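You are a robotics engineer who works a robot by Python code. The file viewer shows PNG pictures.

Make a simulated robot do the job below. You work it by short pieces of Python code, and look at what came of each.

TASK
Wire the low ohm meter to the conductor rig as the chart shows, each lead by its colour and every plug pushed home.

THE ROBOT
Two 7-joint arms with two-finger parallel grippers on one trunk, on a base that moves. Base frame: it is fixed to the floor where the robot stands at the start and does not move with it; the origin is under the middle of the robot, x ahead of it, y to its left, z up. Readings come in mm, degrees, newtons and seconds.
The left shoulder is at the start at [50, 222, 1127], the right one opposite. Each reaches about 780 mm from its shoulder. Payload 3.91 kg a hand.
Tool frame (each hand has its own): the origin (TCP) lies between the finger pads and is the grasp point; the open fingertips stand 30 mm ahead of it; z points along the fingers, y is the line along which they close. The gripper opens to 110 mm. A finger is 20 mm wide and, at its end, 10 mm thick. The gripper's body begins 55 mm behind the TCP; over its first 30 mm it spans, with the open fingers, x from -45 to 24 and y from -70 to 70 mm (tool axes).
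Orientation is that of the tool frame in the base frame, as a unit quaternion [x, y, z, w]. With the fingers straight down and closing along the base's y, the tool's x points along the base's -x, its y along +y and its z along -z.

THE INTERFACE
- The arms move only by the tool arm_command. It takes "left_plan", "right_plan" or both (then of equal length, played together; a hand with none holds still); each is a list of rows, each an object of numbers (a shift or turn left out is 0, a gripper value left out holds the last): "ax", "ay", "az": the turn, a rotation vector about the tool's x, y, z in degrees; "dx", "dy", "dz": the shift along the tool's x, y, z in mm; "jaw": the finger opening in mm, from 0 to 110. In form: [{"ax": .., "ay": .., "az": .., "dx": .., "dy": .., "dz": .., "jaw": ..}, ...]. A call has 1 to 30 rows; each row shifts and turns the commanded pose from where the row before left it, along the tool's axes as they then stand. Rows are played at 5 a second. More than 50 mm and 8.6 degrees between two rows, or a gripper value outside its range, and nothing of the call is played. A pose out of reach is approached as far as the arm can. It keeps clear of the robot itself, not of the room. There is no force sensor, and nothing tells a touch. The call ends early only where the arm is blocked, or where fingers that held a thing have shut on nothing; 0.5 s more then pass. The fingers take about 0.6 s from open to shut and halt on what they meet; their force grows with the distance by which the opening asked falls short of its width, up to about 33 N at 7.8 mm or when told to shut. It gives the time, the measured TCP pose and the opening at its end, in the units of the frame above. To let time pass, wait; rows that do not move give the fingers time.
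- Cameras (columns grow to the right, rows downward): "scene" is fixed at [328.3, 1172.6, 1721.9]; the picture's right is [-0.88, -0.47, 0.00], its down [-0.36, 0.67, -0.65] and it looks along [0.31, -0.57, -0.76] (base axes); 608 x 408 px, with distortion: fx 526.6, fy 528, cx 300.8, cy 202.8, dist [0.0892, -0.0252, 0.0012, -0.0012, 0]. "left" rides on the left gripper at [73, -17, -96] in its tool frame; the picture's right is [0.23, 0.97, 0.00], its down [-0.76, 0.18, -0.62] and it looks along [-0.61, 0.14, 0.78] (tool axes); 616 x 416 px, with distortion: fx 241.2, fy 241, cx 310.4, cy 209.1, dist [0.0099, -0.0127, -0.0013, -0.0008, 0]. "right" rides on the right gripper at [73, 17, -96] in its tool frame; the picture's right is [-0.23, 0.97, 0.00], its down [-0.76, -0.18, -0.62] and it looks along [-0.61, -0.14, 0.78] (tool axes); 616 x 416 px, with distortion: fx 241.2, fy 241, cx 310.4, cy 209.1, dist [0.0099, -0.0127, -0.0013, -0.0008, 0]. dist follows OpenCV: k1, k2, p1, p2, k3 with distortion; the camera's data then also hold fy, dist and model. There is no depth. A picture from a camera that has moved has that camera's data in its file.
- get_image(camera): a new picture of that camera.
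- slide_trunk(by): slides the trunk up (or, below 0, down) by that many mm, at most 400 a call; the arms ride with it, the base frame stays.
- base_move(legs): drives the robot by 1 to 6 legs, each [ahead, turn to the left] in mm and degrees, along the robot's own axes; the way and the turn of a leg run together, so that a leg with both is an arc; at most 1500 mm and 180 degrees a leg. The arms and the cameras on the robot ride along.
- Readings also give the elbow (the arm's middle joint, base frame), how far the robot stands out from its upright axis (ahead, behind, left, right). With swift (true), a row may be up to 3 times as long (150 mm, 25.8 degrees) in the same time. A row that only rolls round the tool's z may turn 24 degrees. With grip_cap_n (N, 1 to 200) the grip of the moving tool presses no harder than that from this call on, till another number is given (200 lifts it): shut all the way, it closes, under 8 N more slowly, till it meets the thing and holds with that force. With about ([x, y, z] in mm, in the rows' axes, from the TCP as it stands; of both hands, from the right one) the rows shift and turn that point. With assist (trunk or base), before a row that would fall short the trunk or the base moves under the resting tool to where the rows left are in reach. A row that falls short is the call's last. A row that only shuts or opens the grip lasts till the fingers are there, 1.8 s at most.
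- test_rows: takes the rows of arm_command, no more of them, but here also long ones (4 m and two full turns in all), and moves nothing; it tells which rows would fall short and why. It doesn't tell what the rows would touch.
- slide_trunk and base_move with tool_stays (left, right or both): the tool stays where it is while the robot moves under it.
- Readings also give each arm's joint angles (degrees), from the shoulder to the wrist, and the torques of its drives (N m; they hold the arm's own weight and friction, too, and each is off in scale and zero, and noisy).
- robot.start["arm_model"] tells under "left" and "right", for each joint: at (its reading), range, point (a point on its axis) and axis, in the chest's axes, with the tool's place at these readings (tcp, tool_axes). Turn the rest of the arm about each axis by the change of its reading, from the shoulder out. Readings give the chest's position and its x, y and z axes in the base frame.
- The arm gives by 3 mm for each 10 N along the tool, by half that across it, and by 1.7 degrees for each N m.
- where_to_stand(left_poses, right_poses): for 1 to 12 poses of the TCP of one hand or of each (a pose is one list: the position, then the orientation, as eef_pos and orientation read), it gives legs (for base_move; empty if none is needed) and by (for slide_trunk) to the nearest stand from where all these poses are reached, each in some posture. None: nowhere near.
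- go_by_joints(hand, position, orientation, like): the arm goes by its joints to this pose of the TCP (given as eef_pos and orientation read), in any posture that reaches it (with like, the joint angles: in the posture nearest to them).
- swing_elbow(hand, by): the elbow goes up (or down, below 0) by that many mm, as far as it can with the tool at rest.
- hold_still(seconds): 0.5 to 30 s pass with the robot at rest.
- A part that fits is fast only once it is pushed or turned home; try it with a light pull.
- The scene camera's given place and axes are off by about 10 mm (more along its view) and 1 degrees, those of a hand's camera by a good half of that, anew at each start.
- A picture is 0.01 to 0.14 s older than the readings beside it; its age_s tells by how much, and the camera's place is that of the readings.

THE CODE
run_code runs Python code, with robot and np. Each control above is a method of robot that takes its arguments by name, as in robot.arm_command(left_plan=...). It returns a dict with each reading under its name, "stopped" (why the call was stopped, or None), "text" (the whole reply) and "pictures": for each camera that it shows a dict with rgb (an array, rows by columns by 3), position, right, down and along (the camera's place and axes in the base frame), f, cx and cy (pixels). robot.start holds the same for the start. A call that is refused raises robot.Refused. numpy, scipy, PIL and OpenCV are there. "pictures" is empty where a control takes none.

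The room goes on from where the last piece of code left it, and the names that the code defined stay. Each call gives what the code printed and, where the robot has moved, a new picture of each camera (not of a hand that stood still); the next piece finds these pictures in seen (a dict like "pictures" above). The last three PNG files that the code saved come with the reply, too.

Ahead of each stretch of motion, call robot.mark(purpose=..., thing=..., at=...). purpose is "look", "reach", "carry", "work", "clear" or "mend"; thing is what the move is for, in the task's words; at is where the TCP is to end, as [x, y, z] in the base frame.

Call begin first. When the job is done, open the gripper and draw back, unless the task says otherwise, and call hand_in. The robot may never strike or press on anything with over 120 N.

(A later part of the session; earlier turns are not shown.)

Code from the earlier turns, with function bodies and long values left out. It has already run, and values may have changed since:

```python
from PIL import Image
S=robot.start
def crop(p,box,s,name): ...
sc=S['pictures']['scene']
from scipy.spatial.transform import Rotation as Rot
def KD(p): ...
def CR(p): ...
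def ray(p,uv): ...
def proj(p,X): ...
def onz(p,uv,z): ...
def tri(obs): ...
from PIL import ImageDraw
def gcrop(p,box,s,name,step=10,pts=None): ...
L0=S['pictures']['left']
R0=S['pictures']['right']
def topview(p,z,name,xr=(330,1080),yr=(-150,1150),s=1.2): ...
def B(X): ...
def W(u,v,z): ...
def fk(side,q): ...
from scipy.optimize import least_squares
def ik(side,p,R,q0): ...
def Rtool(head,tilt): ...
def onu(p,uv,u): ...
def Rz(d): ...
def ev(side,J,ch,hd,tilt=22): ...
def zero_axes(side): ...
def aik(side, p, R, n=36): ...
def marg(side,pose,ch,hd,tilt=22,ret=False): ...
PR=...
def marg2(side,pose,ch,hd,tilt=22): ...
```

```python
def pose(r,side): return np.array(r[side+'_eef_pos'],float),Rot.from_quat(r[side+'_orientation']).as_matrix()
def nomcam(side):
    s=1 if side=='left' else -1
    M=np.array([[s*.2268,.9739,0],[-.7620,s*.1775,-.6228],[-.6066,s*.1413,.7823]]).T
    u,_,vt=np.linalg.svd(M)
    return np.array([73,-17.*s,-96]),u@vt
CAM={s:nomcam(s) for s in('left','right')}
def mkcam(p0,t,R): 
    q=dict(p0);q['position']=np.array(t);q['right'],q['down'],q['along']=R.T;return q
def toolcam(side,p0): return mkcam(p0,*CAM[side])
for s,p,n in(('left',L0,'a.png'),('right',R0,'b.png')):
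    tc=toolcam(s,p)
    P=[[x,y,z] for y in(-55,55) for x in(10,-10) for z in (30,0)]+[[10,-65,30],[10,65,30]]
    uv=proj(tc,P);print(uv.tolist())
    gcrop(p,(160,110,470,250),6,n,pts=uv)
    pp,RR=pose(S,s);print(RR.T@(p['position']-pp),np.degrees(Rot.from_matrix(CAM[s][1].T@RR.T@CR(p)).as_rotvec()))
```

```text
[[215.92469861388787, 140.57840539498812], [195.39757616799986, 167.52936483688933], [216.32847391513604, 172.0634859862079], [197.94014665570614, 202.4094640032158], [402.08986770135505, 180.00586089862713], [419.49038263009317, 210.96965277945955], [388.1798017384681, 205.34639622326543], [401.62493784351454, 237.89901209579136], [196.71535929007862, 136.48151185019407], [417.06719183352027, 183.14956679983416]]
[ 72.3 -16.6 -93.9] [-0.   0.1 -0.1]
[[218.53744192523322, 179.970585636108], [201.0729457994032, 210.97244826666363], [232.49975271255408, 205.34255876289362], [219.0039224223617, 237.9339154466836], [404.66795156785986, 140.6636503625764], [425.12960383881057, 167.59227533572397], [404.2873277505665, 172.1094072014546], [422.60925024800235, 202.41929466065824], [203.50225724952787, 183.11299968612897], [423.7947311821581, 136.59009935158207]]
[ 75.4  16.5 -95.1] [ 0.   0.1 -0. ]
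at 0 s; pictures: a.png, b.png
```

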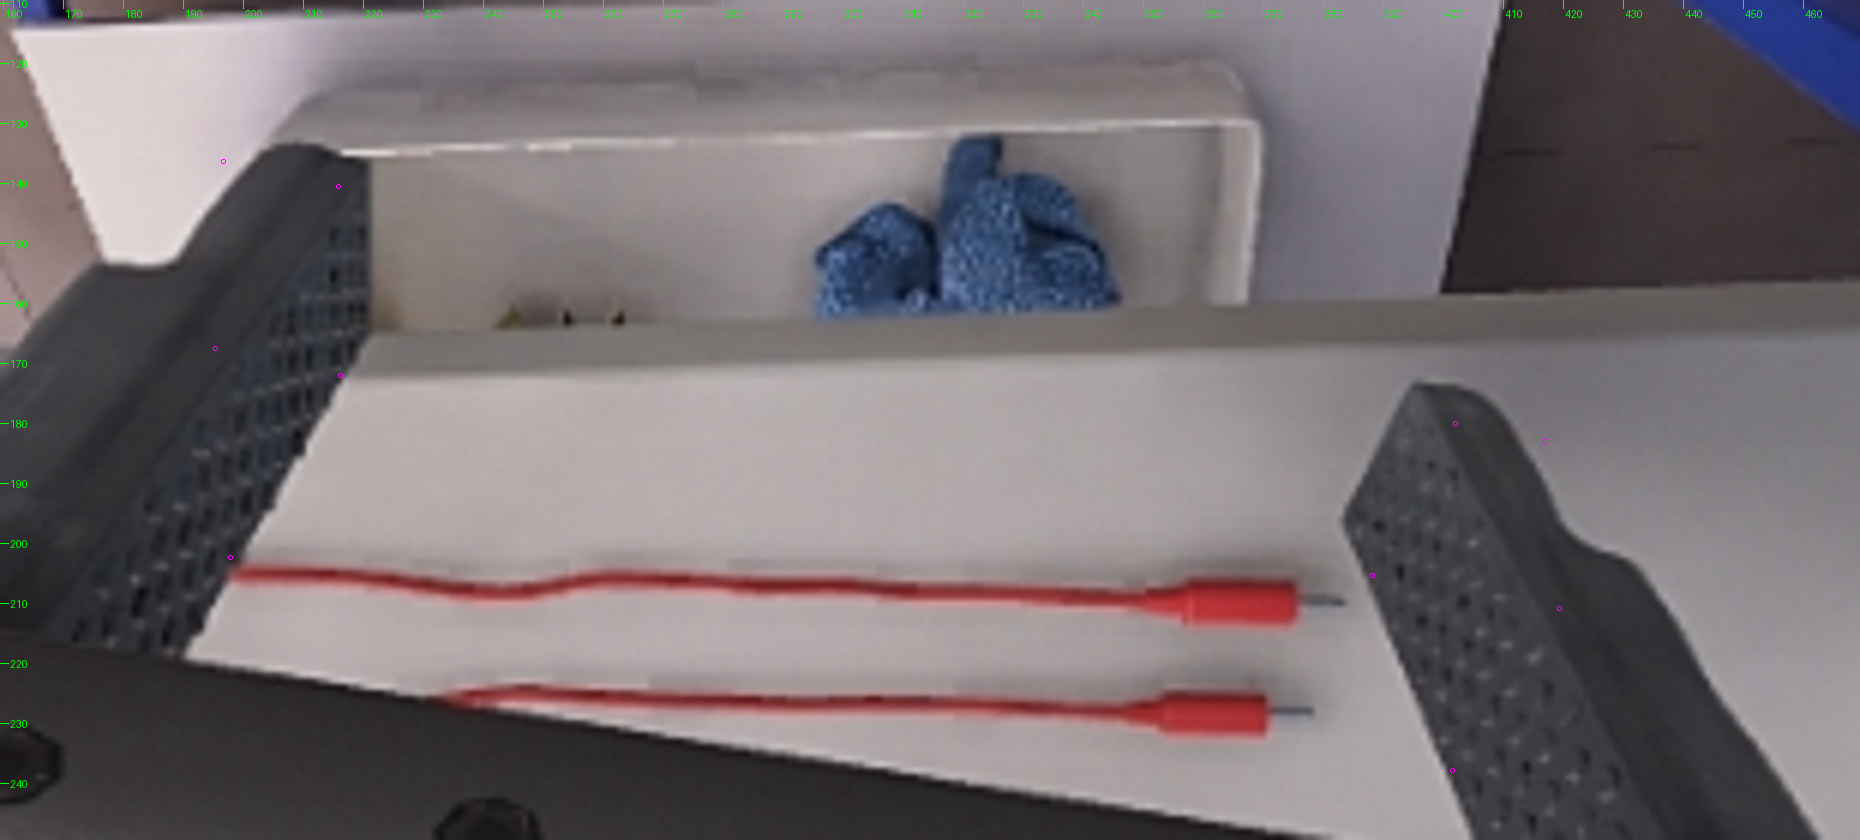

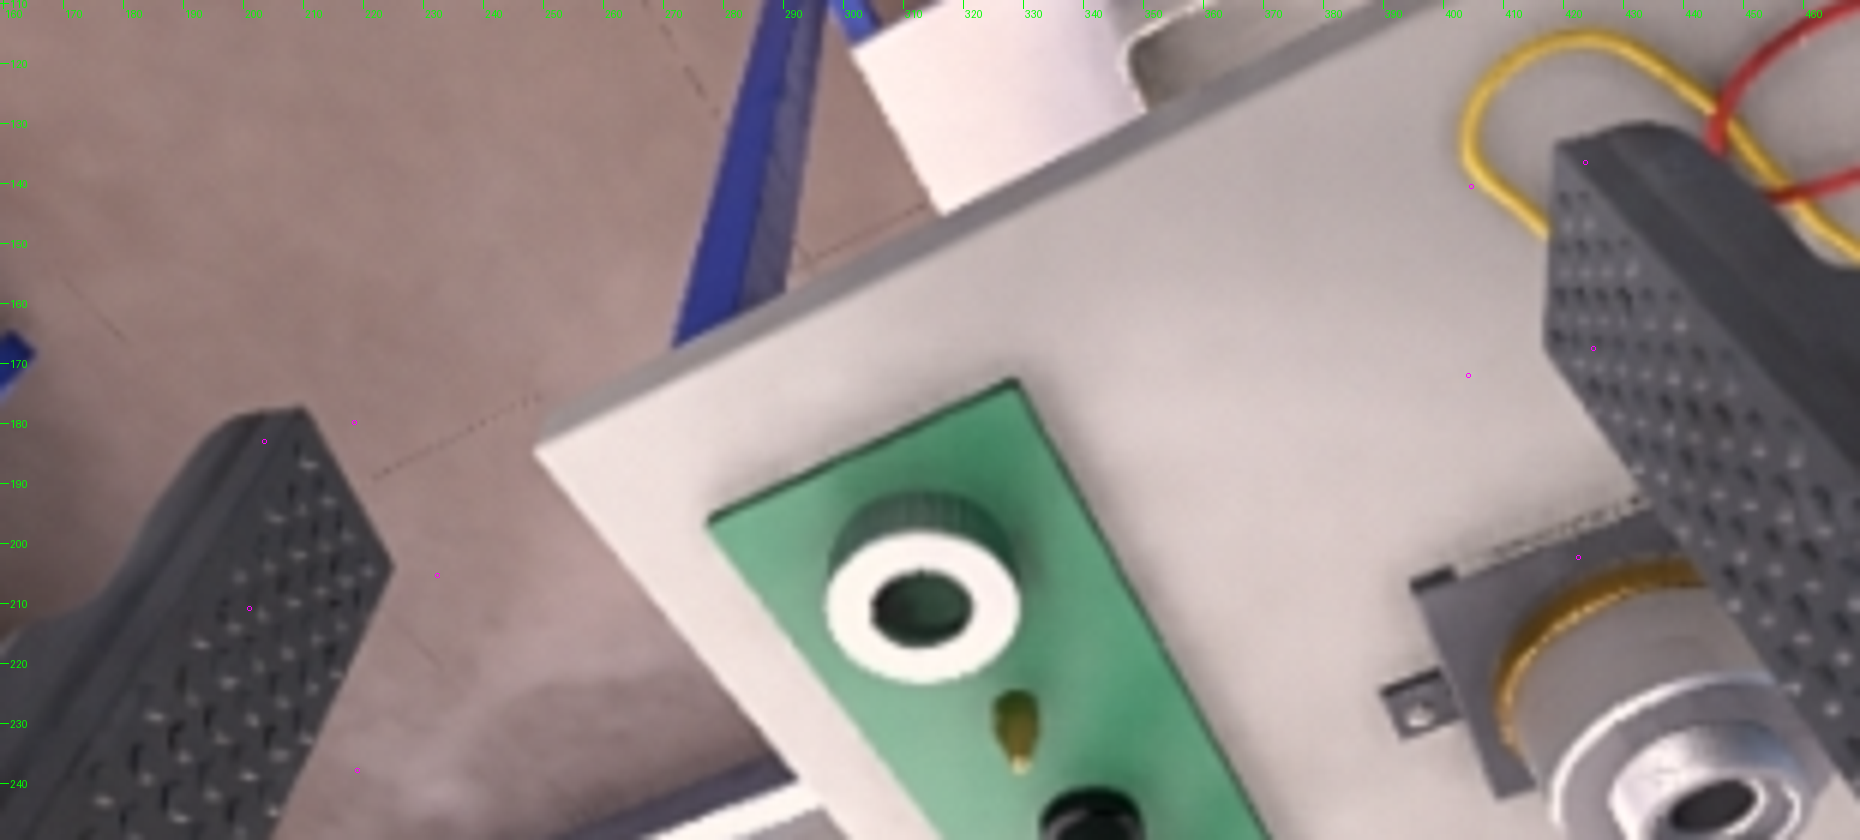

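```python
def tiles(items,name,r=12,s=12,cols=6):
    # items: (pic,(u,v)[,label[,extra pts]])
    n=len(items);rows=(n+cols-1)//cols;w=(2*r+1)*s
    out=Image.new('RGB',(min(n,cols)*w,rows*w))
    for i,it in enumerate(items):
        p,(u,v)=it[0],it[1];u0=int(round(u))-r;v0=int(round(v))-r
        im=Image.fromarray(p['rgb']).crop((u0,v0,u0+2*r+1,v0+2*r+1)).resize((w,w),Image.BICUBIC)
        a=np.array(im).astype(float);lo,hi=a.min(),a.max();im=Image.fromarray(((a-lo)/(hi-lo+1e-6)*255).astype(np.uint8))
        d=ImageDraw.Draw(im);x=(u-u0+.5)*s;y=(v-v0+.5)*s
        d.line([x-5,y,x+5,y],fill=(0,255,0));d.line([x,y-5,x,y+5],fill=(0,255,0))
        if len(it)>3:
            for a_,b_ in it[3]:
                x=(a_-u0+.5)*s;y=(b_-v0+.5)*s;d.ellipse([x-1,y-1,x+1,y+1],fill=(255,0,255))
        d.text((2,2),f"{it[2] if len(it)>2 else ''} {u:.1f},{v:.1f}",fill=(0,255,0))
        out.paste(im,(i%cols*w,i//cols*w))
    out.save(name)
# order: (+x,-y),(-x,-y),(+x,+y),(-x,+y), screws from -y to +y
FO={'left':[(221.2,136.2),(221.5,164.3),(395.2,173.0),(383.0,196.0),(160,237),(241,249),(409,273),(472,282.5)],
    'right':[(210.0,177.0),(225.3,204.0),(418.7,133.3),(416.6,167.0),(78,342.5),(163.5,334),(427,304),(561,288.5)]}
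tiles([(L0,x) for x in FO['left']]+[(R0,x) for x in FO['right']],'a.png',r=20,s=10,cols=4)
```

```text
at 0 s; pictures: a.png
```

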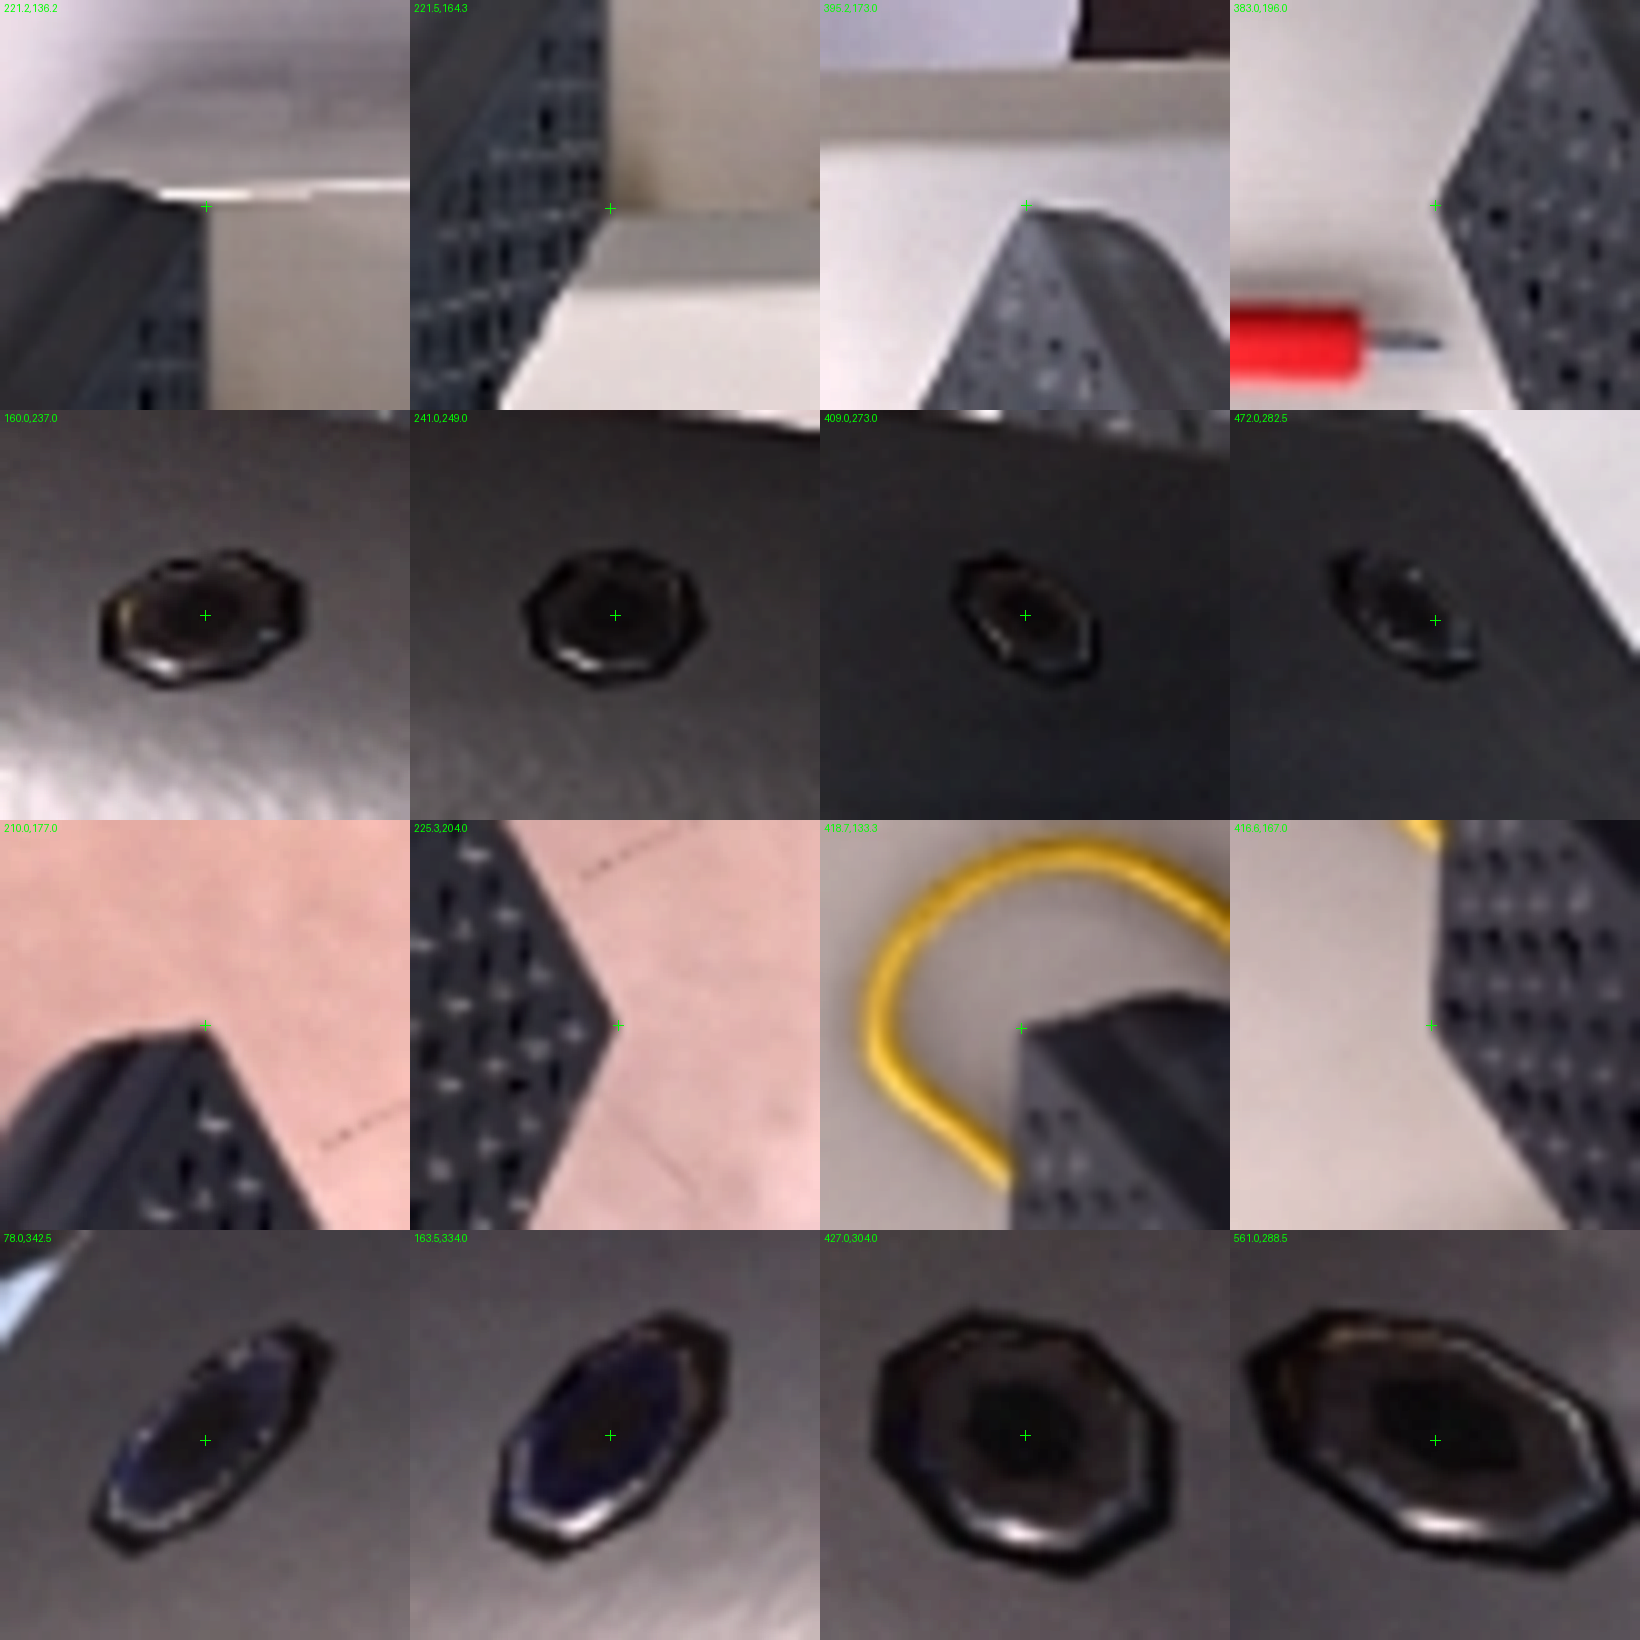

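```python
FO['left'][4:]=[(159.8,237.3),(241,249.3),(409.2,273.4),(469.2,281.9)]
FO['right'][4:]=[(78.7,342.5),(163.7,334),(426.8,304.9),(561.5,288.4)]
def camof(side,x):
    t,R=nomcam(side);return t+R@x[:3],R@Rot.from_rotvec(np.radians(x[3:6])).as_matrix()
def fres(x):
    hw,y1,y2,sx,sz=x[12:17];r=[]
    P=[[hw,-54.95,30],[-hw,-54.95,30],[hw,54.95,30],[-hw,54.95,30],[sx,-y2,sz],[sx,-y1,sz],[sx,y1,sz],[sx,y2,sz]]
    for i,s in enumerate(('left','right')):
        c=x[6*i:6*i+6];r+=list((proj(mkcam(L0,*camof(s,c)),P)-FO[s]).ravel()/0.3)+list(c/[4,4,12,.5,.5,.5])
    return np.array(r)
o=least_squares(fres,np.r_[np.zeros(12),9.5,25,48,24,-62]);np.set_printoptions(precision=2);print(o.x,o.fun,np.sqrt(np.diag(np.linalg.inv(o.jac.T@o.jac))),sep='\n')
X0=o.x.copy()
CAM={'left':camof('left',o.x[:6]),'right':camof('right',o.x[6:12])};print(CAM)
def hcam(side,p,tp=None):
    # picture with corrected mount; tool pose from picture's data unless given
    t0,R0_=nomcam(side)
    if tp is None:
        Rt=CR(p)@R0_.T;tp=(p['position']-Rt@t0,Rt)
    return mkcam(p,tp[0]+tp[1]@CAM[side][0],tp[1]@CAM[side][1])
Lc=hcam('left',L0,pose(S,'left'));Rc=hcam('right',R0,pose(S,'right'))
for ob in ([(sc,(394.2,280)),(Lc,(375.5,209.8))],[(sc,(348,206.8)),(Rc,(592,141.5))],[(sc,(280,199.7)),(Rc,(589.5,204.5))],[(sc,(447.5,78.5)),(Rc,(248.5,184.5))],[(Lc,(29,301)),(Rc,(343.5,262.7))]): print(tri(ob))
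```

```text
[ -0.81   4.6   -9.64  -0.5    0.42   0.24  -0.5   -0.21  14.99  -0.11
  -0.09  -0.22   9.44  24.91  45.43  22.84 -62.45]
[ 0.46 -0.05 -0.63  0.55  0.13  0.02  0.8  -0.17 -0.46  0.21  0.39 -0.51
  0.62  0.07 -0.89  0.11 -0.2   1.15 -0.8  -1.    0.83  0.48  0.35  0.12
  0.05 -0.78 -0.65 -0.19  0.58  0.59 -0.13  0.1   0.12  0.39 -0.11 -0.43
  0.02  0.08 -0.13 -0.05  1.25 -0.22 -0.17 -0.44]
[0.3  0.84 0.24 0.31 0.11 0.07 0.23 0.71 0.2  0.31 0.09 0.06 0.07 0.18
 0.31 0.61 0.28]
{'left': (array([  75.16,  -18.34, -106.41]), array([[ 0.23, -0.76, -0.61],
       [ 0.97,  0.17,  0.15],
       [-0.01, -0.63,  0.78]])), 'right': (array([ 64.18,  14.43, -84.14]), array([[-0.22, -0.76, -0.61],
       [ 0.97, -0.17, -0.14],
       [ 0.  , -0.62,  0.78]]))}
(array([437.1 , 575.27, 814.02]), [np.float64(0.8657420957536482), np.float64(0.865742095753699)])
(array([599.51, 446.56, 816.47]), [np.float64(0.9758258237342005), np.float64(0.975825823734235)])
(array([744.61, 502.01, 818.91]), [np.float64(1.7900150931163), np.float64(1.7900150931164027)])
(array([ 561.97, -149.81,  793.34]), [np.float64(3.706708975251235), np.float64(3.7067089752512388)])
(array([747.56,   2.83, 870.7 ]), [np.float64(1.5233761688758272), np.float64(1.523376168875903)])
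at 0 s; pictures: none, as the robot has not moved
```

```python
from scipy.spatial.transform import Slerp
LAST=S
HB=15.0
def Rb(head,tilt=22): return Rtool(head+HB,tilt)
def dense(p0,R0_,wps,blend=25):
    # polyline through waypoints with rounded corners; returns samples
    P=[np.array(p0,float)]+[np.array(w[0],float) for w in wps];Rs=Rot.from_matrix([R0_]+[w[1] for w in wps])
    L=[max(np.linalg.norm(P[i+1]-P[i]),np.degrees((Rs[i].inv()*Rs[i+1]).magnitude())*5.6,1e-3) for i in range(len(wps))]
    s=np.r_[0,np.cumsum(L)];n=max(int(s[-1]*2),20);t=np.linspace(0,s[-1],n)
    X=np.c_[[np.interp(t,s,np.array(P)[:,k]) for k in range(3)]].T
    Q=Slerp(s,Rs)(t).as_quat()
    for i in range(1,n):
        if Q[i]@Q[i-1]<0:Q[i]*=-1
    A=np.c_[X,Q];O=A.copy();k=int(blend*2)
    for i in range(n):
        m=min(k,i,n-1-i);O[i]=A[i-m:i+m+1].mean(0)
    return t,O
def mkrows(p0,R0_,wps,vmax=42,n=None,jaw=None,blend=25,jaw_at=0):
    t,O=dense(p0,R0_,wps,blend)
    def prof(n):
        w=np.array([min(1,(i+1)/2.5,(n-i)/3.0) for i in range(n)]);return w/w.sum()
    if n is None:
        n=1
        while prof(n).max()*t[-1]>vmax:n+=1
    ss=np.cumsum(prof(n))*t[-1];rows=[];p=np.array(p0,float);R=R0_
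    for i,x in enumerate(ss):
        o=np.array([np.interp(x,t,O[:,k]) for k in range(7)]);R1=Rot.from_quat(o[3:]).as_matrix()
        d=R.T@(o[:3]-p);a=np.degrees(Rot.from_matrix(R.T@R1).as_rotvec())
        r=dict(zip(('dx','dy','dz','ax','ay','az'),[round(float(v),4) for v in np.r_[d,a]]))
        if jaw is not None and i>=jaw_at:r['jaw']=jaw
        rows.append(r);p=o[:3];R=R1
    return rows
def applyrows(p,R,rows):
    p=np.array(p,float)
    for r in rows:
        p=p+R@[r.get('dx',0),r.get('dy',0),r.get('dz',0)];R=R@Rot.from_rotvec(np.radians([r.get('ax',0),r.get('ay',0),r.get('az',0)])).as_matrix()
    return p,R
def show(r,sides=('left',)):
    print('t',r['t'],'stopped',r['stopped'],'base',r['robot x, y, heading'],'chest',r['chest position'])
    for s in sides:
        p,R=pose(r,s);z=R[:,2];y=R[:,1]
        print(s,'uvz',B(p),'head %.2f tilt %.2f roll %.2f'%(np.degrees(np.arctan2(-y[0],y[1]))-HB,np.degrees(np.arcsin(-R[2,0])),np.degrees(np.arcsin(y[2]))),'jaw',r[s+'_gripper_width'],'q',r[s+'_joint angles'],'tq',r[s+'_joint torques'],'elb',B(r[s+'_elbow']))
rl=mkrows(*pose(S,'left'),[([352,304,985],Rtool(-16,22))],n=9,jaw=34)
rr=mkrows(*pose(S,'right'),[([360,-260,1040],Rtool(30,15))],n=9,jaw=34)
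print(robot.test_rows(left_plan=rl,right_plan=rr)['text'])
def legs_end(legs,x=0,y=0,h=0):
    for d,a in legs:
        for i in range(200):
            hm=h+a/400;x+=d/200*np.cos(np.radians(hm));y+=d/200*np.sin(np.radians(hm));h+=a/200
    return np.array([x,y,h])
tgt=W(285,372,0)
mk=lambda z:[[np.radians(z[0])*50,z[0]],[z[1],0],[np.radians(z[0]+14)*75,-(z[0]+14)]]
z=least_squares(lambda z:legs_end(mk(z))[:2]-tgt[:2],[85,300]).x;LEGS=[[round(float(a),1) for a in l] for l in mk(z)];print(LEGS,tgt)
```

```text
every row is in reach
[[72.9, 83.6], [326.4, 0.0], [127.7, -97.6]] [179.01 433.09   0.  ]
at 0 s; pictures: scene
```

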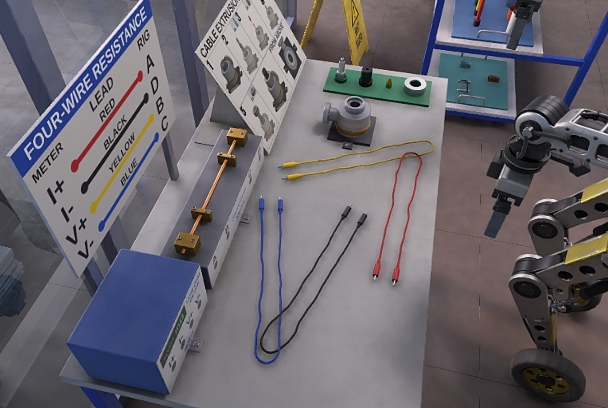

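```python
LOG=[]
def rec(r,name,sides=('left',)):
    global LAST
    LAST=r;pics=dict(r['pictures'])
    for c in list(sides)+['scene']:
        if c not in pics: pics[c]=robot.get_image(camera=c)['pictures'][c]
    e=dict(name=name,r=r,pics=pics);LOG.append(e);E[name]=e;show(r,sides);return e
E={'start':dict(name='start',r=S,pics=S['pictures'])}
robot.mark(purpose='reach',thing='blue lead plug',at=[352,304,985])
r=robot.arm_command(left_plan=rl,right_plan=rr)
print(r['text'])
rec(r,'ready',('left','right'));
```

```text
t: 2.3
left_eef_pos: [353.2, 303.0, 985.7]
left_orientation: [0.134, 0.973, -0.026, 0.187]
left_gripper_width: 34.0
left_joint angles: [-2.3, 98.0, 7.2, 135.8, 87.3, -69.1, 32.9]
left_joint torques: [5.08, 5.48, 3.73, -0.84, -0.08, 0.22, 0.02]
left_elbow: [72.8, 517.5, 1168.0]
right_eef_pos: [357.6, -259.2, 1039.3]
right_orientation: [-0.257, 0.957, 0.035, 0.126]
right_gripper_width: 33.8
right_joint angles: [98.4, 74.8, -77.7, 128.8, 98.5, -90.8, 25.2]
right_joint torques: [7.95, -1.33, 5.21, 0.19, -0.13, 0.29, 0.14]
right_elbow: [143.8, -502.8, 1143.8]
left joints allow a turn about the tool's z of: [200.0, -140.0]
right joints allow a turn about the tool's z of: [140.0, -190.0]
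trunk travel left (down, up): [-369.0, 113.0]
robot x, y, heading: [1.3, -1.0, -0.4]
stands out: [395.0, 293.0, 584.0, 568.0]
chest position: [0.7, -0.6, 1128.2]
chest axes: [[1.0, 0.0, -0.0003], [0.0, 1.0, 0.0], [0.0003, 0.0, 1.0]]
t 2.3 stopped None base [1.3, -1.0, -0.4] chest [0.7, -0.6, 1128.2]
left uvz [419.59 201.26 985.7 ] head -30.69 tilt 21.76 roll -0.03 jaw 34.0 q [-2.3, 98.0, 7.2, 135.8, 87.3, -69.1, 32.9] tq [5.08, 5.48, 3.73, -0.84, -0.08, 0.22, 0.02] elb [ 204.26  481.02 1168.  ]
right uvz [ 278.33 -342.92 1039.3 ] head 15.08 tilt 15.04 roll 0.13 jaw 33.8 q [98.4, 74.8, -77.7, 128.8, 98.5, -90.8, 25.2] tq [7.95, -1.33, 5.21, 0.19, -0.13, 0.29, 0.14] elb [   8.77 -522.89 1143.8 ]
at 2 s; pictures: scene, right, left
```

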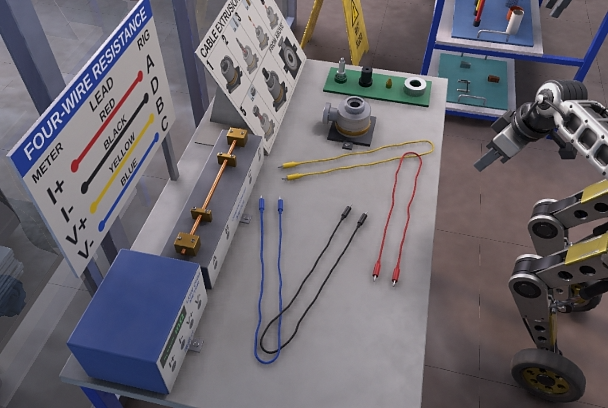

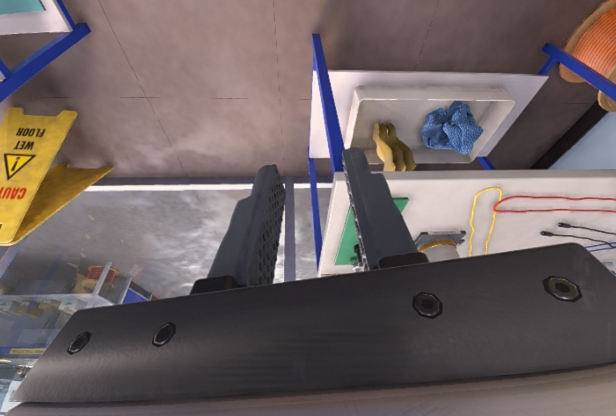

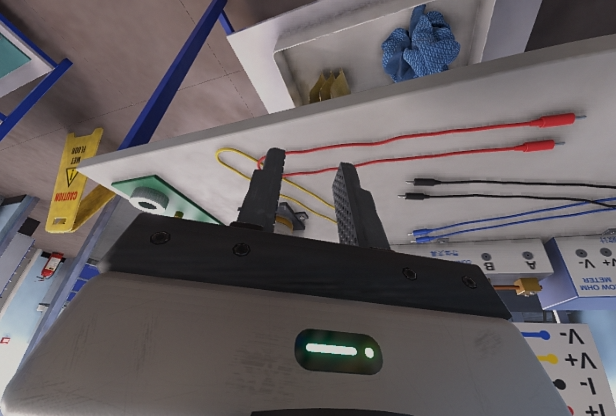

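```python
s1=E['ready']['pics']['scene']
for y in (-120,0,120):
  for z in (700,800,900): print(y,z,proj(s1,[[x,y,z] for x in (50,100,150,200)]).round().tolist())
gcrop(s1,(440,0,608,260),5,'a.png',step=20,pts=proj(s1,[[x,y,800] for x in (100,150,200) for y in (-120,0,120)]))
```

```text
-120 700 [[625.0, 167.0], [604.0, 160.0], [584.0, 154.0], [565.0, 148.0]]
-120 800 [[644.0, 138.0], [622.0, 132.0], [601.0, 126.0], [580.0, 120.0]]
-120 900 [[666.0, 106.0], [642.0, 100.0], [619.0, 94.0], [597.0, 88.0]]
0 700 [[619.0, 197.0], [597.0, 190.0], [576.0, 183.0], [555.0, 176.0]]
0 800 [[638.0, 169.0], [615.0, 162.0], [592.0, 155.0], [570.0, 148.0]]
0 900 [[661.0, 137.0], [636.0, 130.0], [611.0, 123.0], [588.0, 117.0]]
120 700 [[612.0, 230.0], [589.0, 222.0], [567.0, 214.0], [545.0, 207.0]]
120 800 [[632.0, 202.0], [607.0, 195.0], [583.0, 187.0], [561.0, 179.0]]
120 900 [[655.0, 171.0], [628.0, 163.0], [603.0, 156.0], [578.0, 148.0]]
at 2 s; pictures: a.png
```

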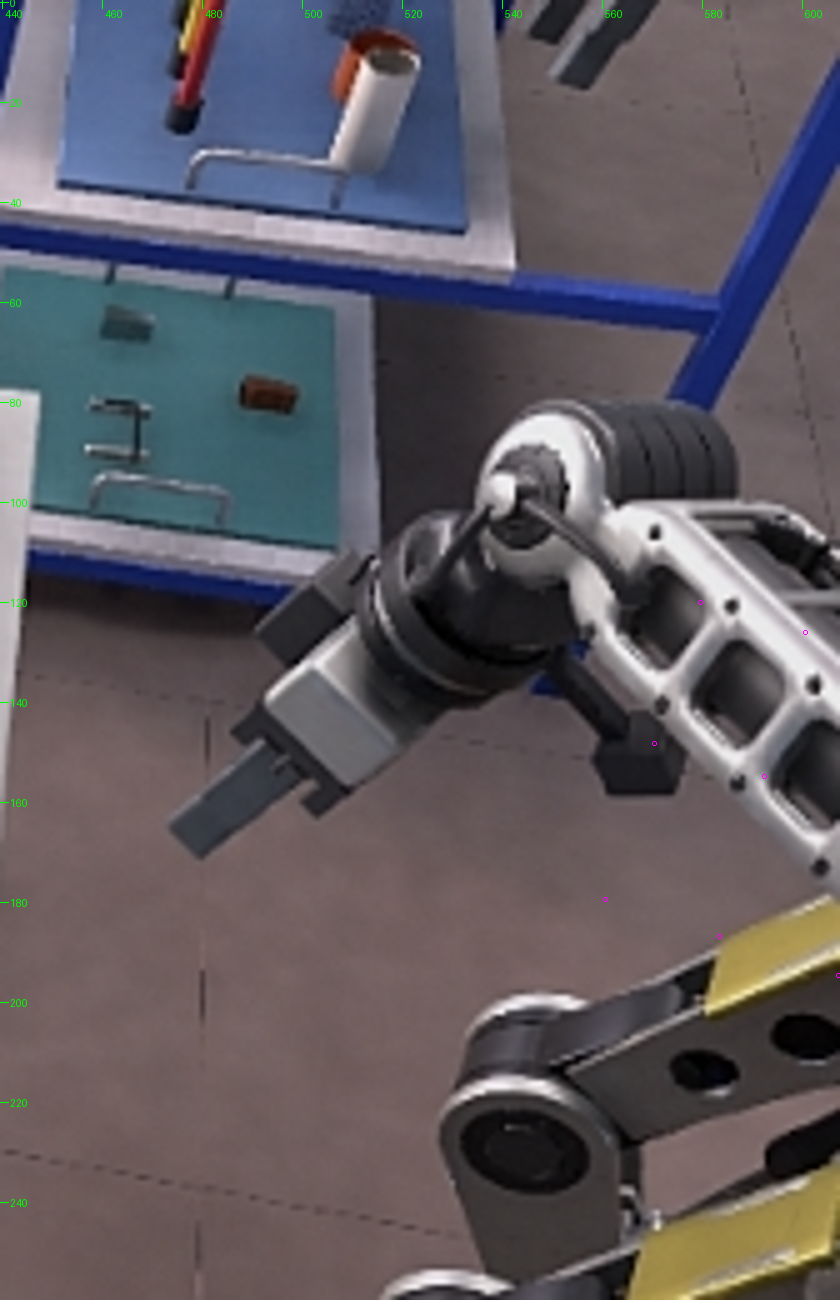

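```python
tgt=W(292,372,0)
z=least_squares(lambda z:legs_end(mk(z))[:2]-tgt[:2],[85,300]).x;LEGS=[[round(float(a),1) for a in l] for l in mk(z)]
robot.mark(purpose='reach',thing='blue lead plug',at=[float(a) for a in (tgt+Rz(-14)@[352,304,985])])
r=robot.base_move(legs=LEGS)
print(r['text'])
rec(r,'stand',('left','right'));
```

```text
t: 14.0
left_eef_pos: [-33.8, 842.2, 985.2]
left_orientation: [-0.41, 0.892, 0.077, 0.175]
left_gripper_width: 34.0
left_joint angles: [-0.9, 96.6, 6.2, 135.6, 87.2, -69.9, 32.2]
left_joint torques: [4.14, 6.12, 4.1, -0.39, -0.18, 0.3, 0.04]
left_elbow: [-345.5, 676.3, 1161.9]
right_eef_pos: [479.0, 611.7, 1039.7]
right_orientation: [0.732, -0.669, -0.097, -0.087]
right_gripper_width: 33.8
right_joint angles: [98.4, 74.7, -77.6, 128.6, 98.5, -90.9, 25.3]
right_joint torques: [7.34, -0.86, 4.73, 0.54, -0.24, 0.38, 0.14]
right_elbow: [610.9, 315.6, 1145.7]
trunk travel left (down, up): [-370.0, 113.0]
robot x, y, heading: [93.9, 396.0, 65.3]
stands out: [395.0, 293.0, 584.0, 568.0]
chest position: [94.3, 394.0, 1127.3]
chest axes: [[0.4187, 0.9081, 0.0], [-0.9081, 0.4187, 0.0], [0.0, 0.0, 1.0]]
stopped in leg 3: the robot was blocked (the scanner: something stands in an arm's way); the commanded pose is now the measured one
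t 14.0 stopped stopped in leg 3: the robot was blocked (the scanner: something stands in an arm's way); the commanded pose is now the measured one base [93.9, 396.0, 65.3] chest [94.3, 394.0, 1127.3]
left uvz [185.33 822.25 985.2 ] head 34.30 tilt 22.04 roll -0.35 jaw 34.0 q [-0.9, 96.6, 6.2, 135.6, 87.2, -69.9, 32.2] tq [4.14, 6.12, 4.1, -0.39, -0.18, 0.3, 0.04] elb [-158.69  742.68 1161.9 ]
right uvz [ 621.    466.88 1039.7 ] head 80.17 tilt 14.97 roll 0.14 jaw 33.8 q [98.4, 74.7, -77.6, 128.6, 98.5, -90.9, 25.3] tq [7.34, -0.86, 4.73, 0.54, -0.24, 0.38, 0.14] elb [ 671.77  146.73 1145.7 ]
at 14 s; pictures: scene, right, left
```

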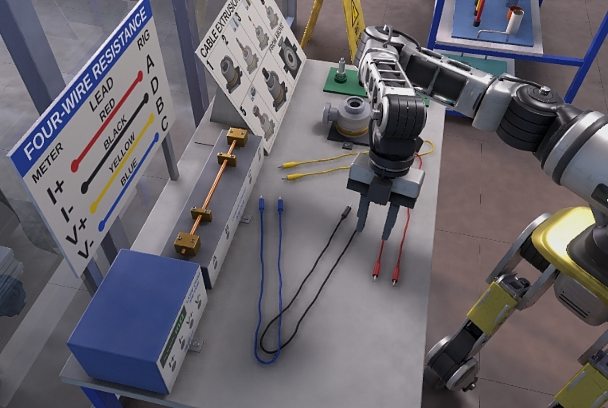

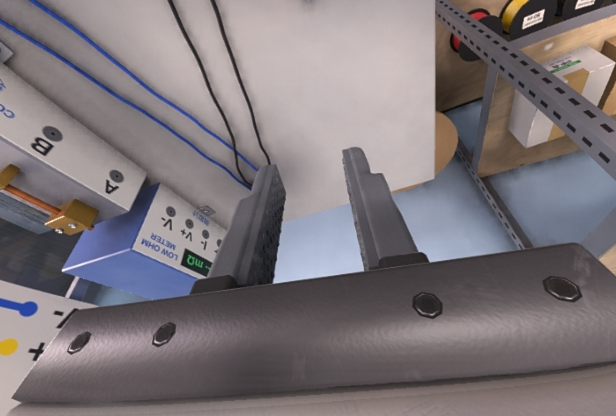

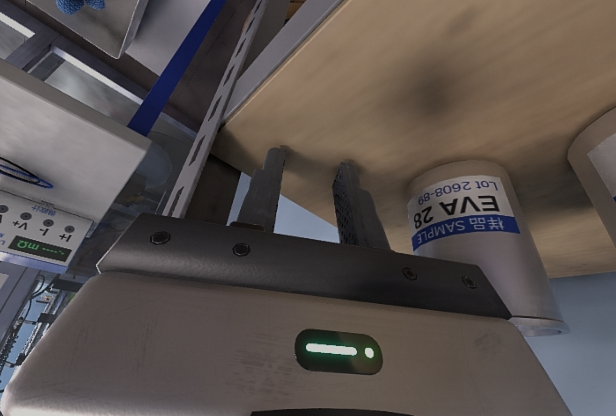

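```python
e=E['stand']
gcrop(e['pics']['left'],(0,0,616,416),3,'a.png',step=20)
gcrop(e['pics']['right'],(0,0,616,416),3,'b.png',step=20)
gcrop(e['pics']['scene'],(330,0,608,408),3,'c.png',step=20)
```

```text
at 14 s; pictures: a.png, b.png, c.png
```

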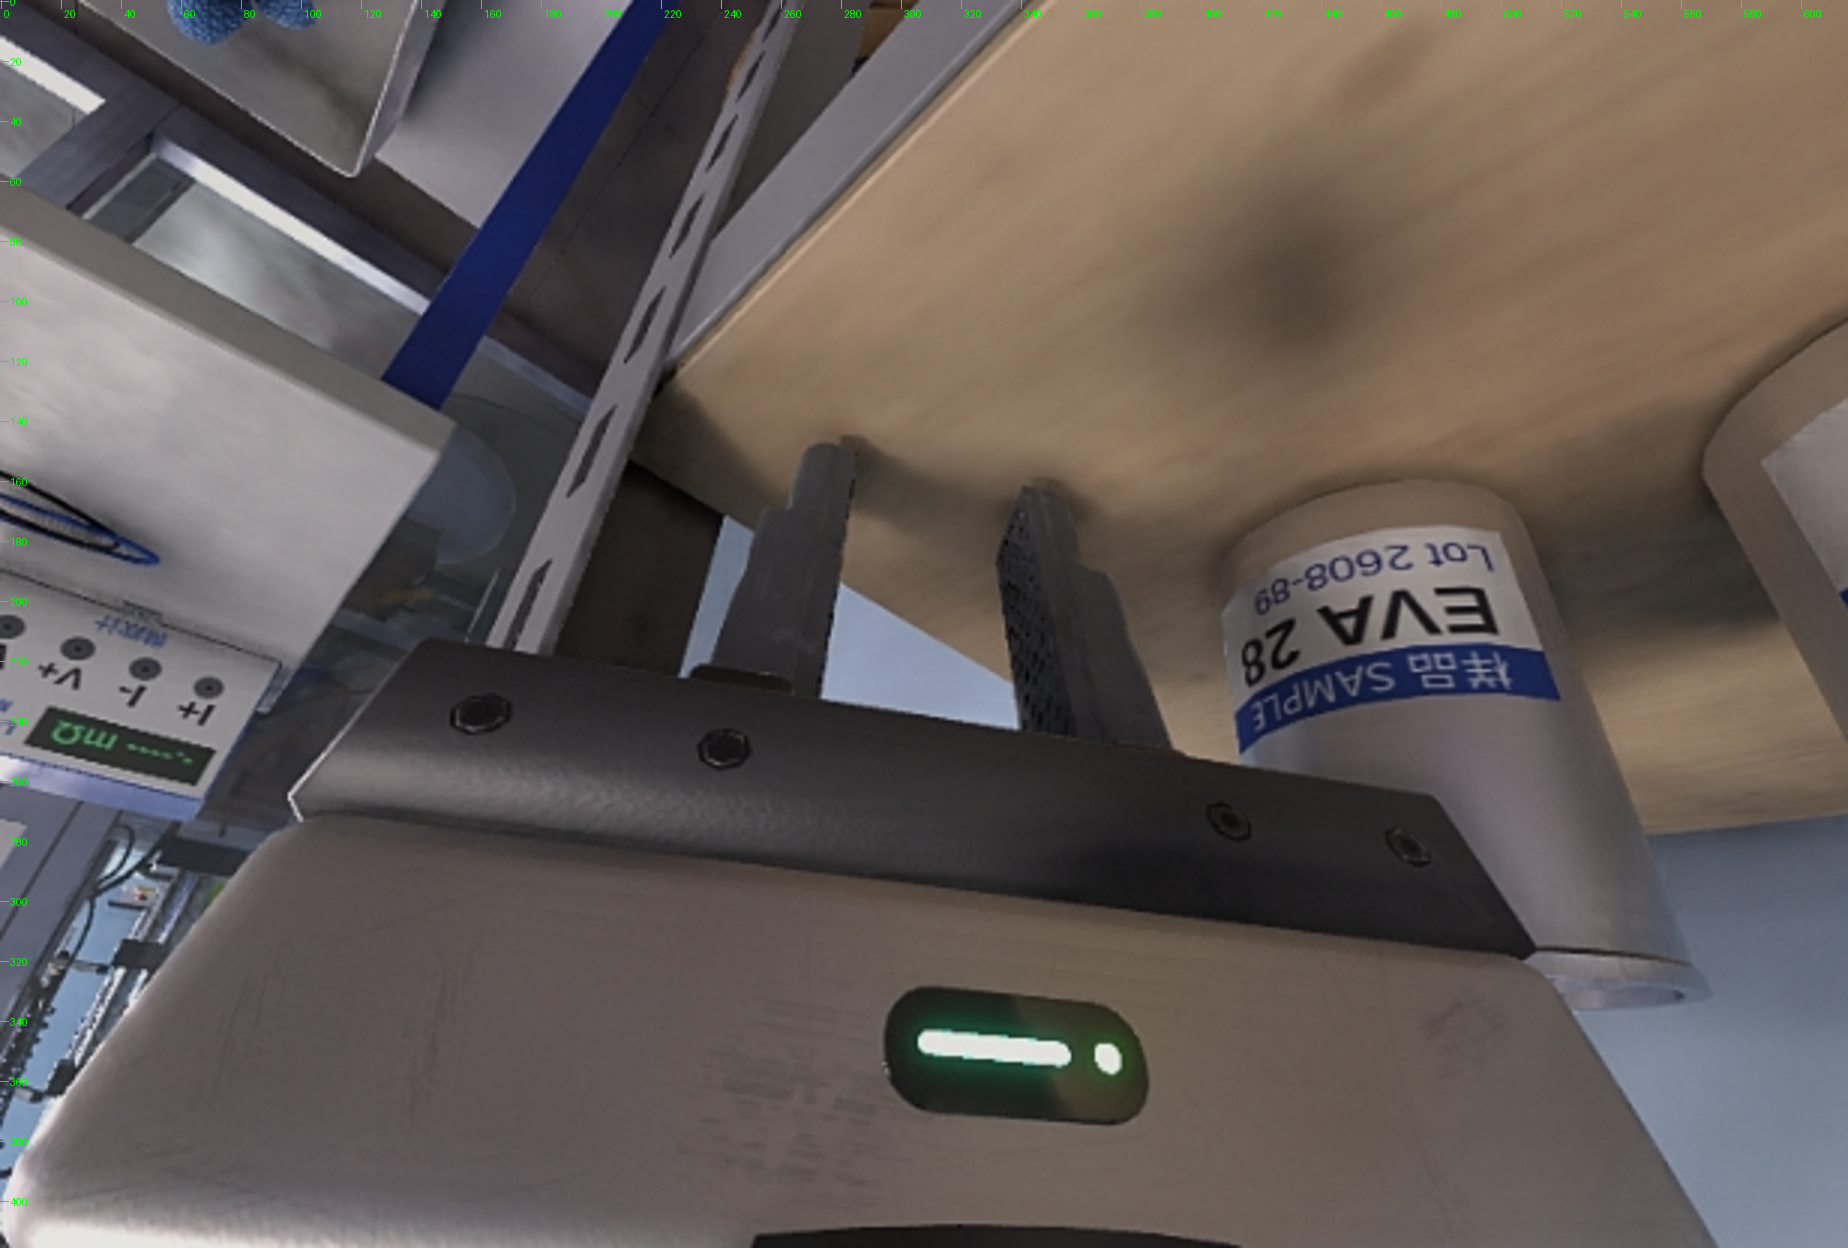

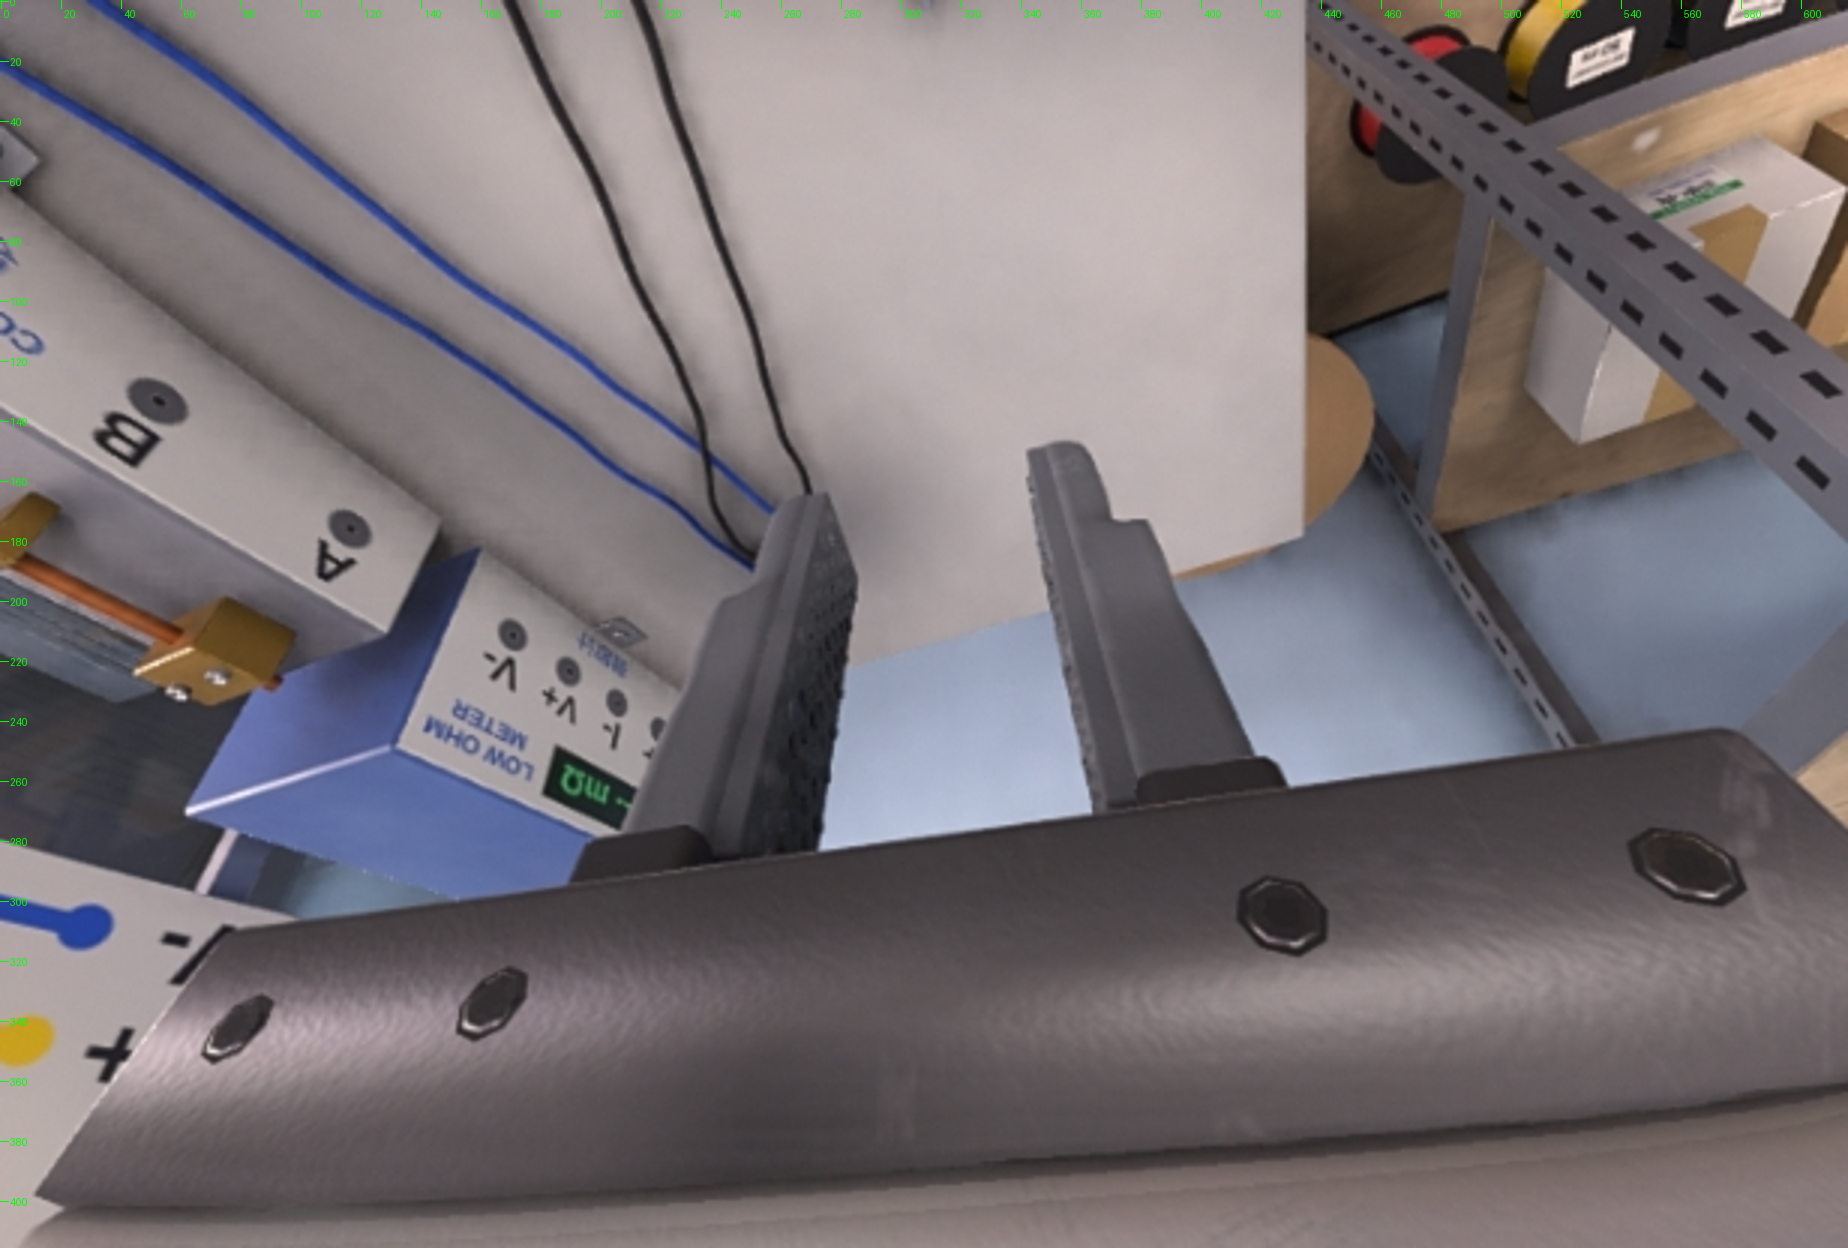

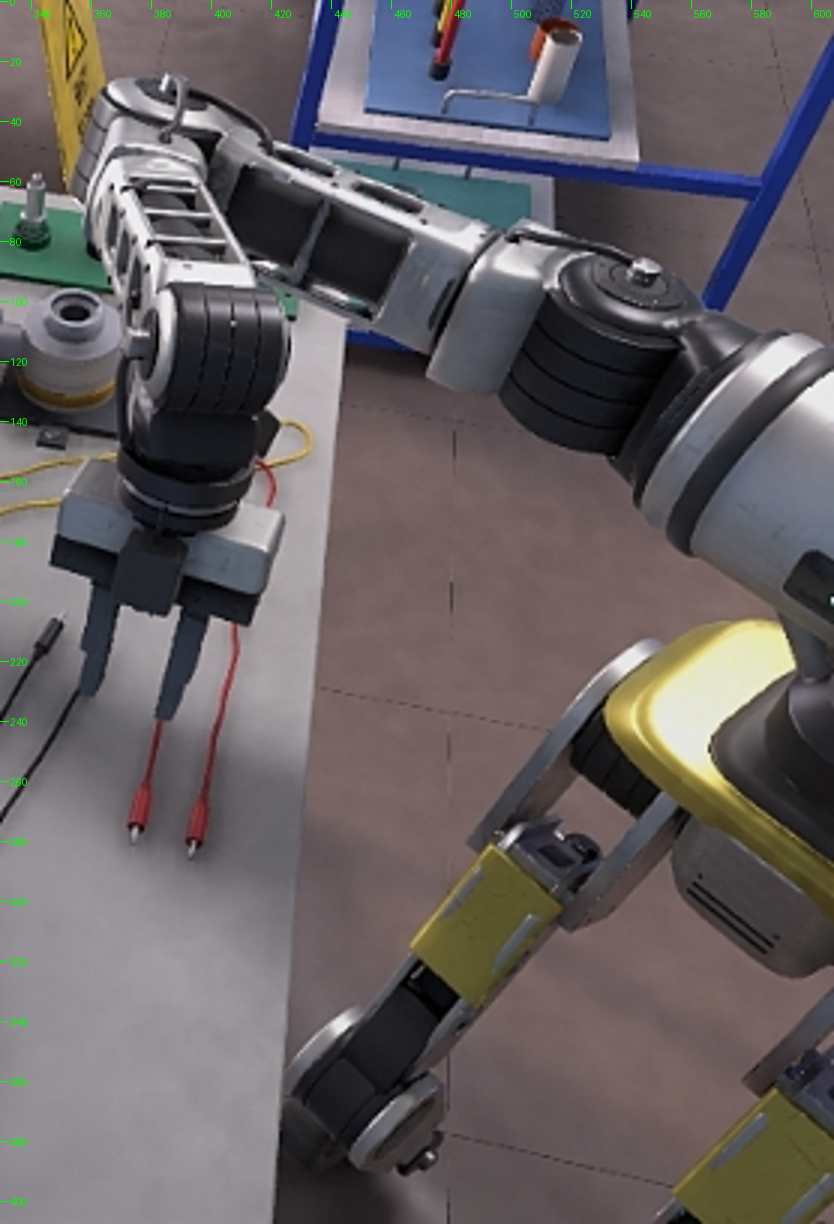

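```python
def hc(name,side): 
    e=E[name];return hcam(side,e['pics'][side],pose(e['r'],side))
Ls=hc('stand','left');Rs_=hc('stand','right')
for z in (935,945,953):
    print(z,[ (n,B(onz(Ls,uv,z)).round()[:2].tolist()) for n,uv in dict(corner=(222,126),edge=(340,0),side=(335,226),tub=(463,160),tubL=(407,190),tubR=(508,173),tub2=(568,152),back=(580,274)).items()])
def hray(p,uv):
    o,d=ray(p,uv);o=B(o);d=B(d);return o[:2],d[:2]/np.linalg.norm(d[:2])
for n,p,uv in (('L',Ls,(163,212)),('L',Ls,(185,215)),('L',Ls,(227,220)),('L',Ls,(252,5)),('R',Rs_,(615,176)),('R',Rs_,(615,117)),('R',Rs_,(436,20)),('R',Rs_,(450,0))):
    o,d=hray(p,uv);print(n,uv,o,[ (v,round(o[0]+d[0]*(v-o[1])/d[1])) for v in (760,780,800,820,840)] if n=='R' else [(u,round(o[1]+d[1]*(u-o[0])/d[0])) for u in (220,240,260,280)])
for v in (760,780,800):
  for uv in ((600,260),(580,242),(520,49)):
    o,d=ray(Rs_,uv);o=B(o);d=B(d);print(uv,o+d*(v-o[1])/d[1],o+d*(250-o[0])/d[0])
```

```text
935 [('corner', [231.0, 780.0]), ('edge', [133.0, 778.0]), ('side', [262.0, 939.0]), ('tub', [123.0, 906.0]), ('tubL', [169.0, 918.0]), ('tubR', [103.0, 939.0]), ('tub2', [71.0, 936.0]), ('back', [64.0, 1262.0])]
945 [('corner', [221.0, 777.0]), ('edge', [131.0, 775.0]), ('side', [249.0, 923.0]), ('tub', [122.0, 892.0]), ('tubL', [163.0, 904.0]), ('tubR', [103.0, 923.0]), ('tub2', [74.0, 921.0]), ('back', [68.0, 1219.0])]
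953 [('corner', [212.0, 775.0]), ('edge', [129.0, 773.0]), ('side', [239.0, 910.0]), ('tub', [121.0, 882.0]), ('tubL', [159.0, 892.0]), ('tubR', [103.0, 910.0]), ('tub2', [76.0, 908.0]), ('back', [70.0, 1185.0])]
L (163, 212) [104.89 745.7 ] [(220, 767), (240, 770), (260, 774), (280, 777)]
L (185, 215) [104.89 745.7 ] [(220, 775), (240, 781), (260, 786), (280, 791)]
L (227, 220) [104.89 745.7 ] [(220, 796), (240, 805), (260, 813), (280, 822)]
L (252, 5) [104.89 745.7 ] [(220, 765), (240, 769), (260, 772), (280, 775)]
R (615, 176) [592.64 386.81] [(760, 288), (780, 272), (800, 256), (820, 240), (840, 223)]
R (615, 117) [592.64 386.81] [(760, 223), (780, 203), (800, 184), (820, 164), (840, 144)]
R (436, 20) [592.64 386.81] [(760, 299), (780, 283), (800, 267), (820, 251), (840, 236)]
R (450, 0) [592.64 386.81] [(760, 228), (780, 208), (800, 189), (820, 169), (840, 150)]
(600, 260) [ 370.36  760.   1005.32] [250.   962.08 951.64]
(580, 242) [375.89 760.   979.41] [250.   976.74 906.79]
(520, 49) [227.19 760.   551.13] [250.   736.7  585.67]
(600, 260) [ 358.45  780.   1000.01] [250.   962.08 951.64]
(580, 242) [364.27 780.   972.71] [250.   976.74 906.79]
(520, 49) [207.6  780.   521.48] [250.   736.7  585.67]
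(600, 260) [346.54 800.   994.69] [250.   962.08 951.64]
(580, 242) [352.65 800.   966.  ] [250.   976.74 906.79]
(520, 49) [188.02 800.   491.83] [250.   736.7  585.67]
at 14 s; pictures: none, as the robot has not moved
```

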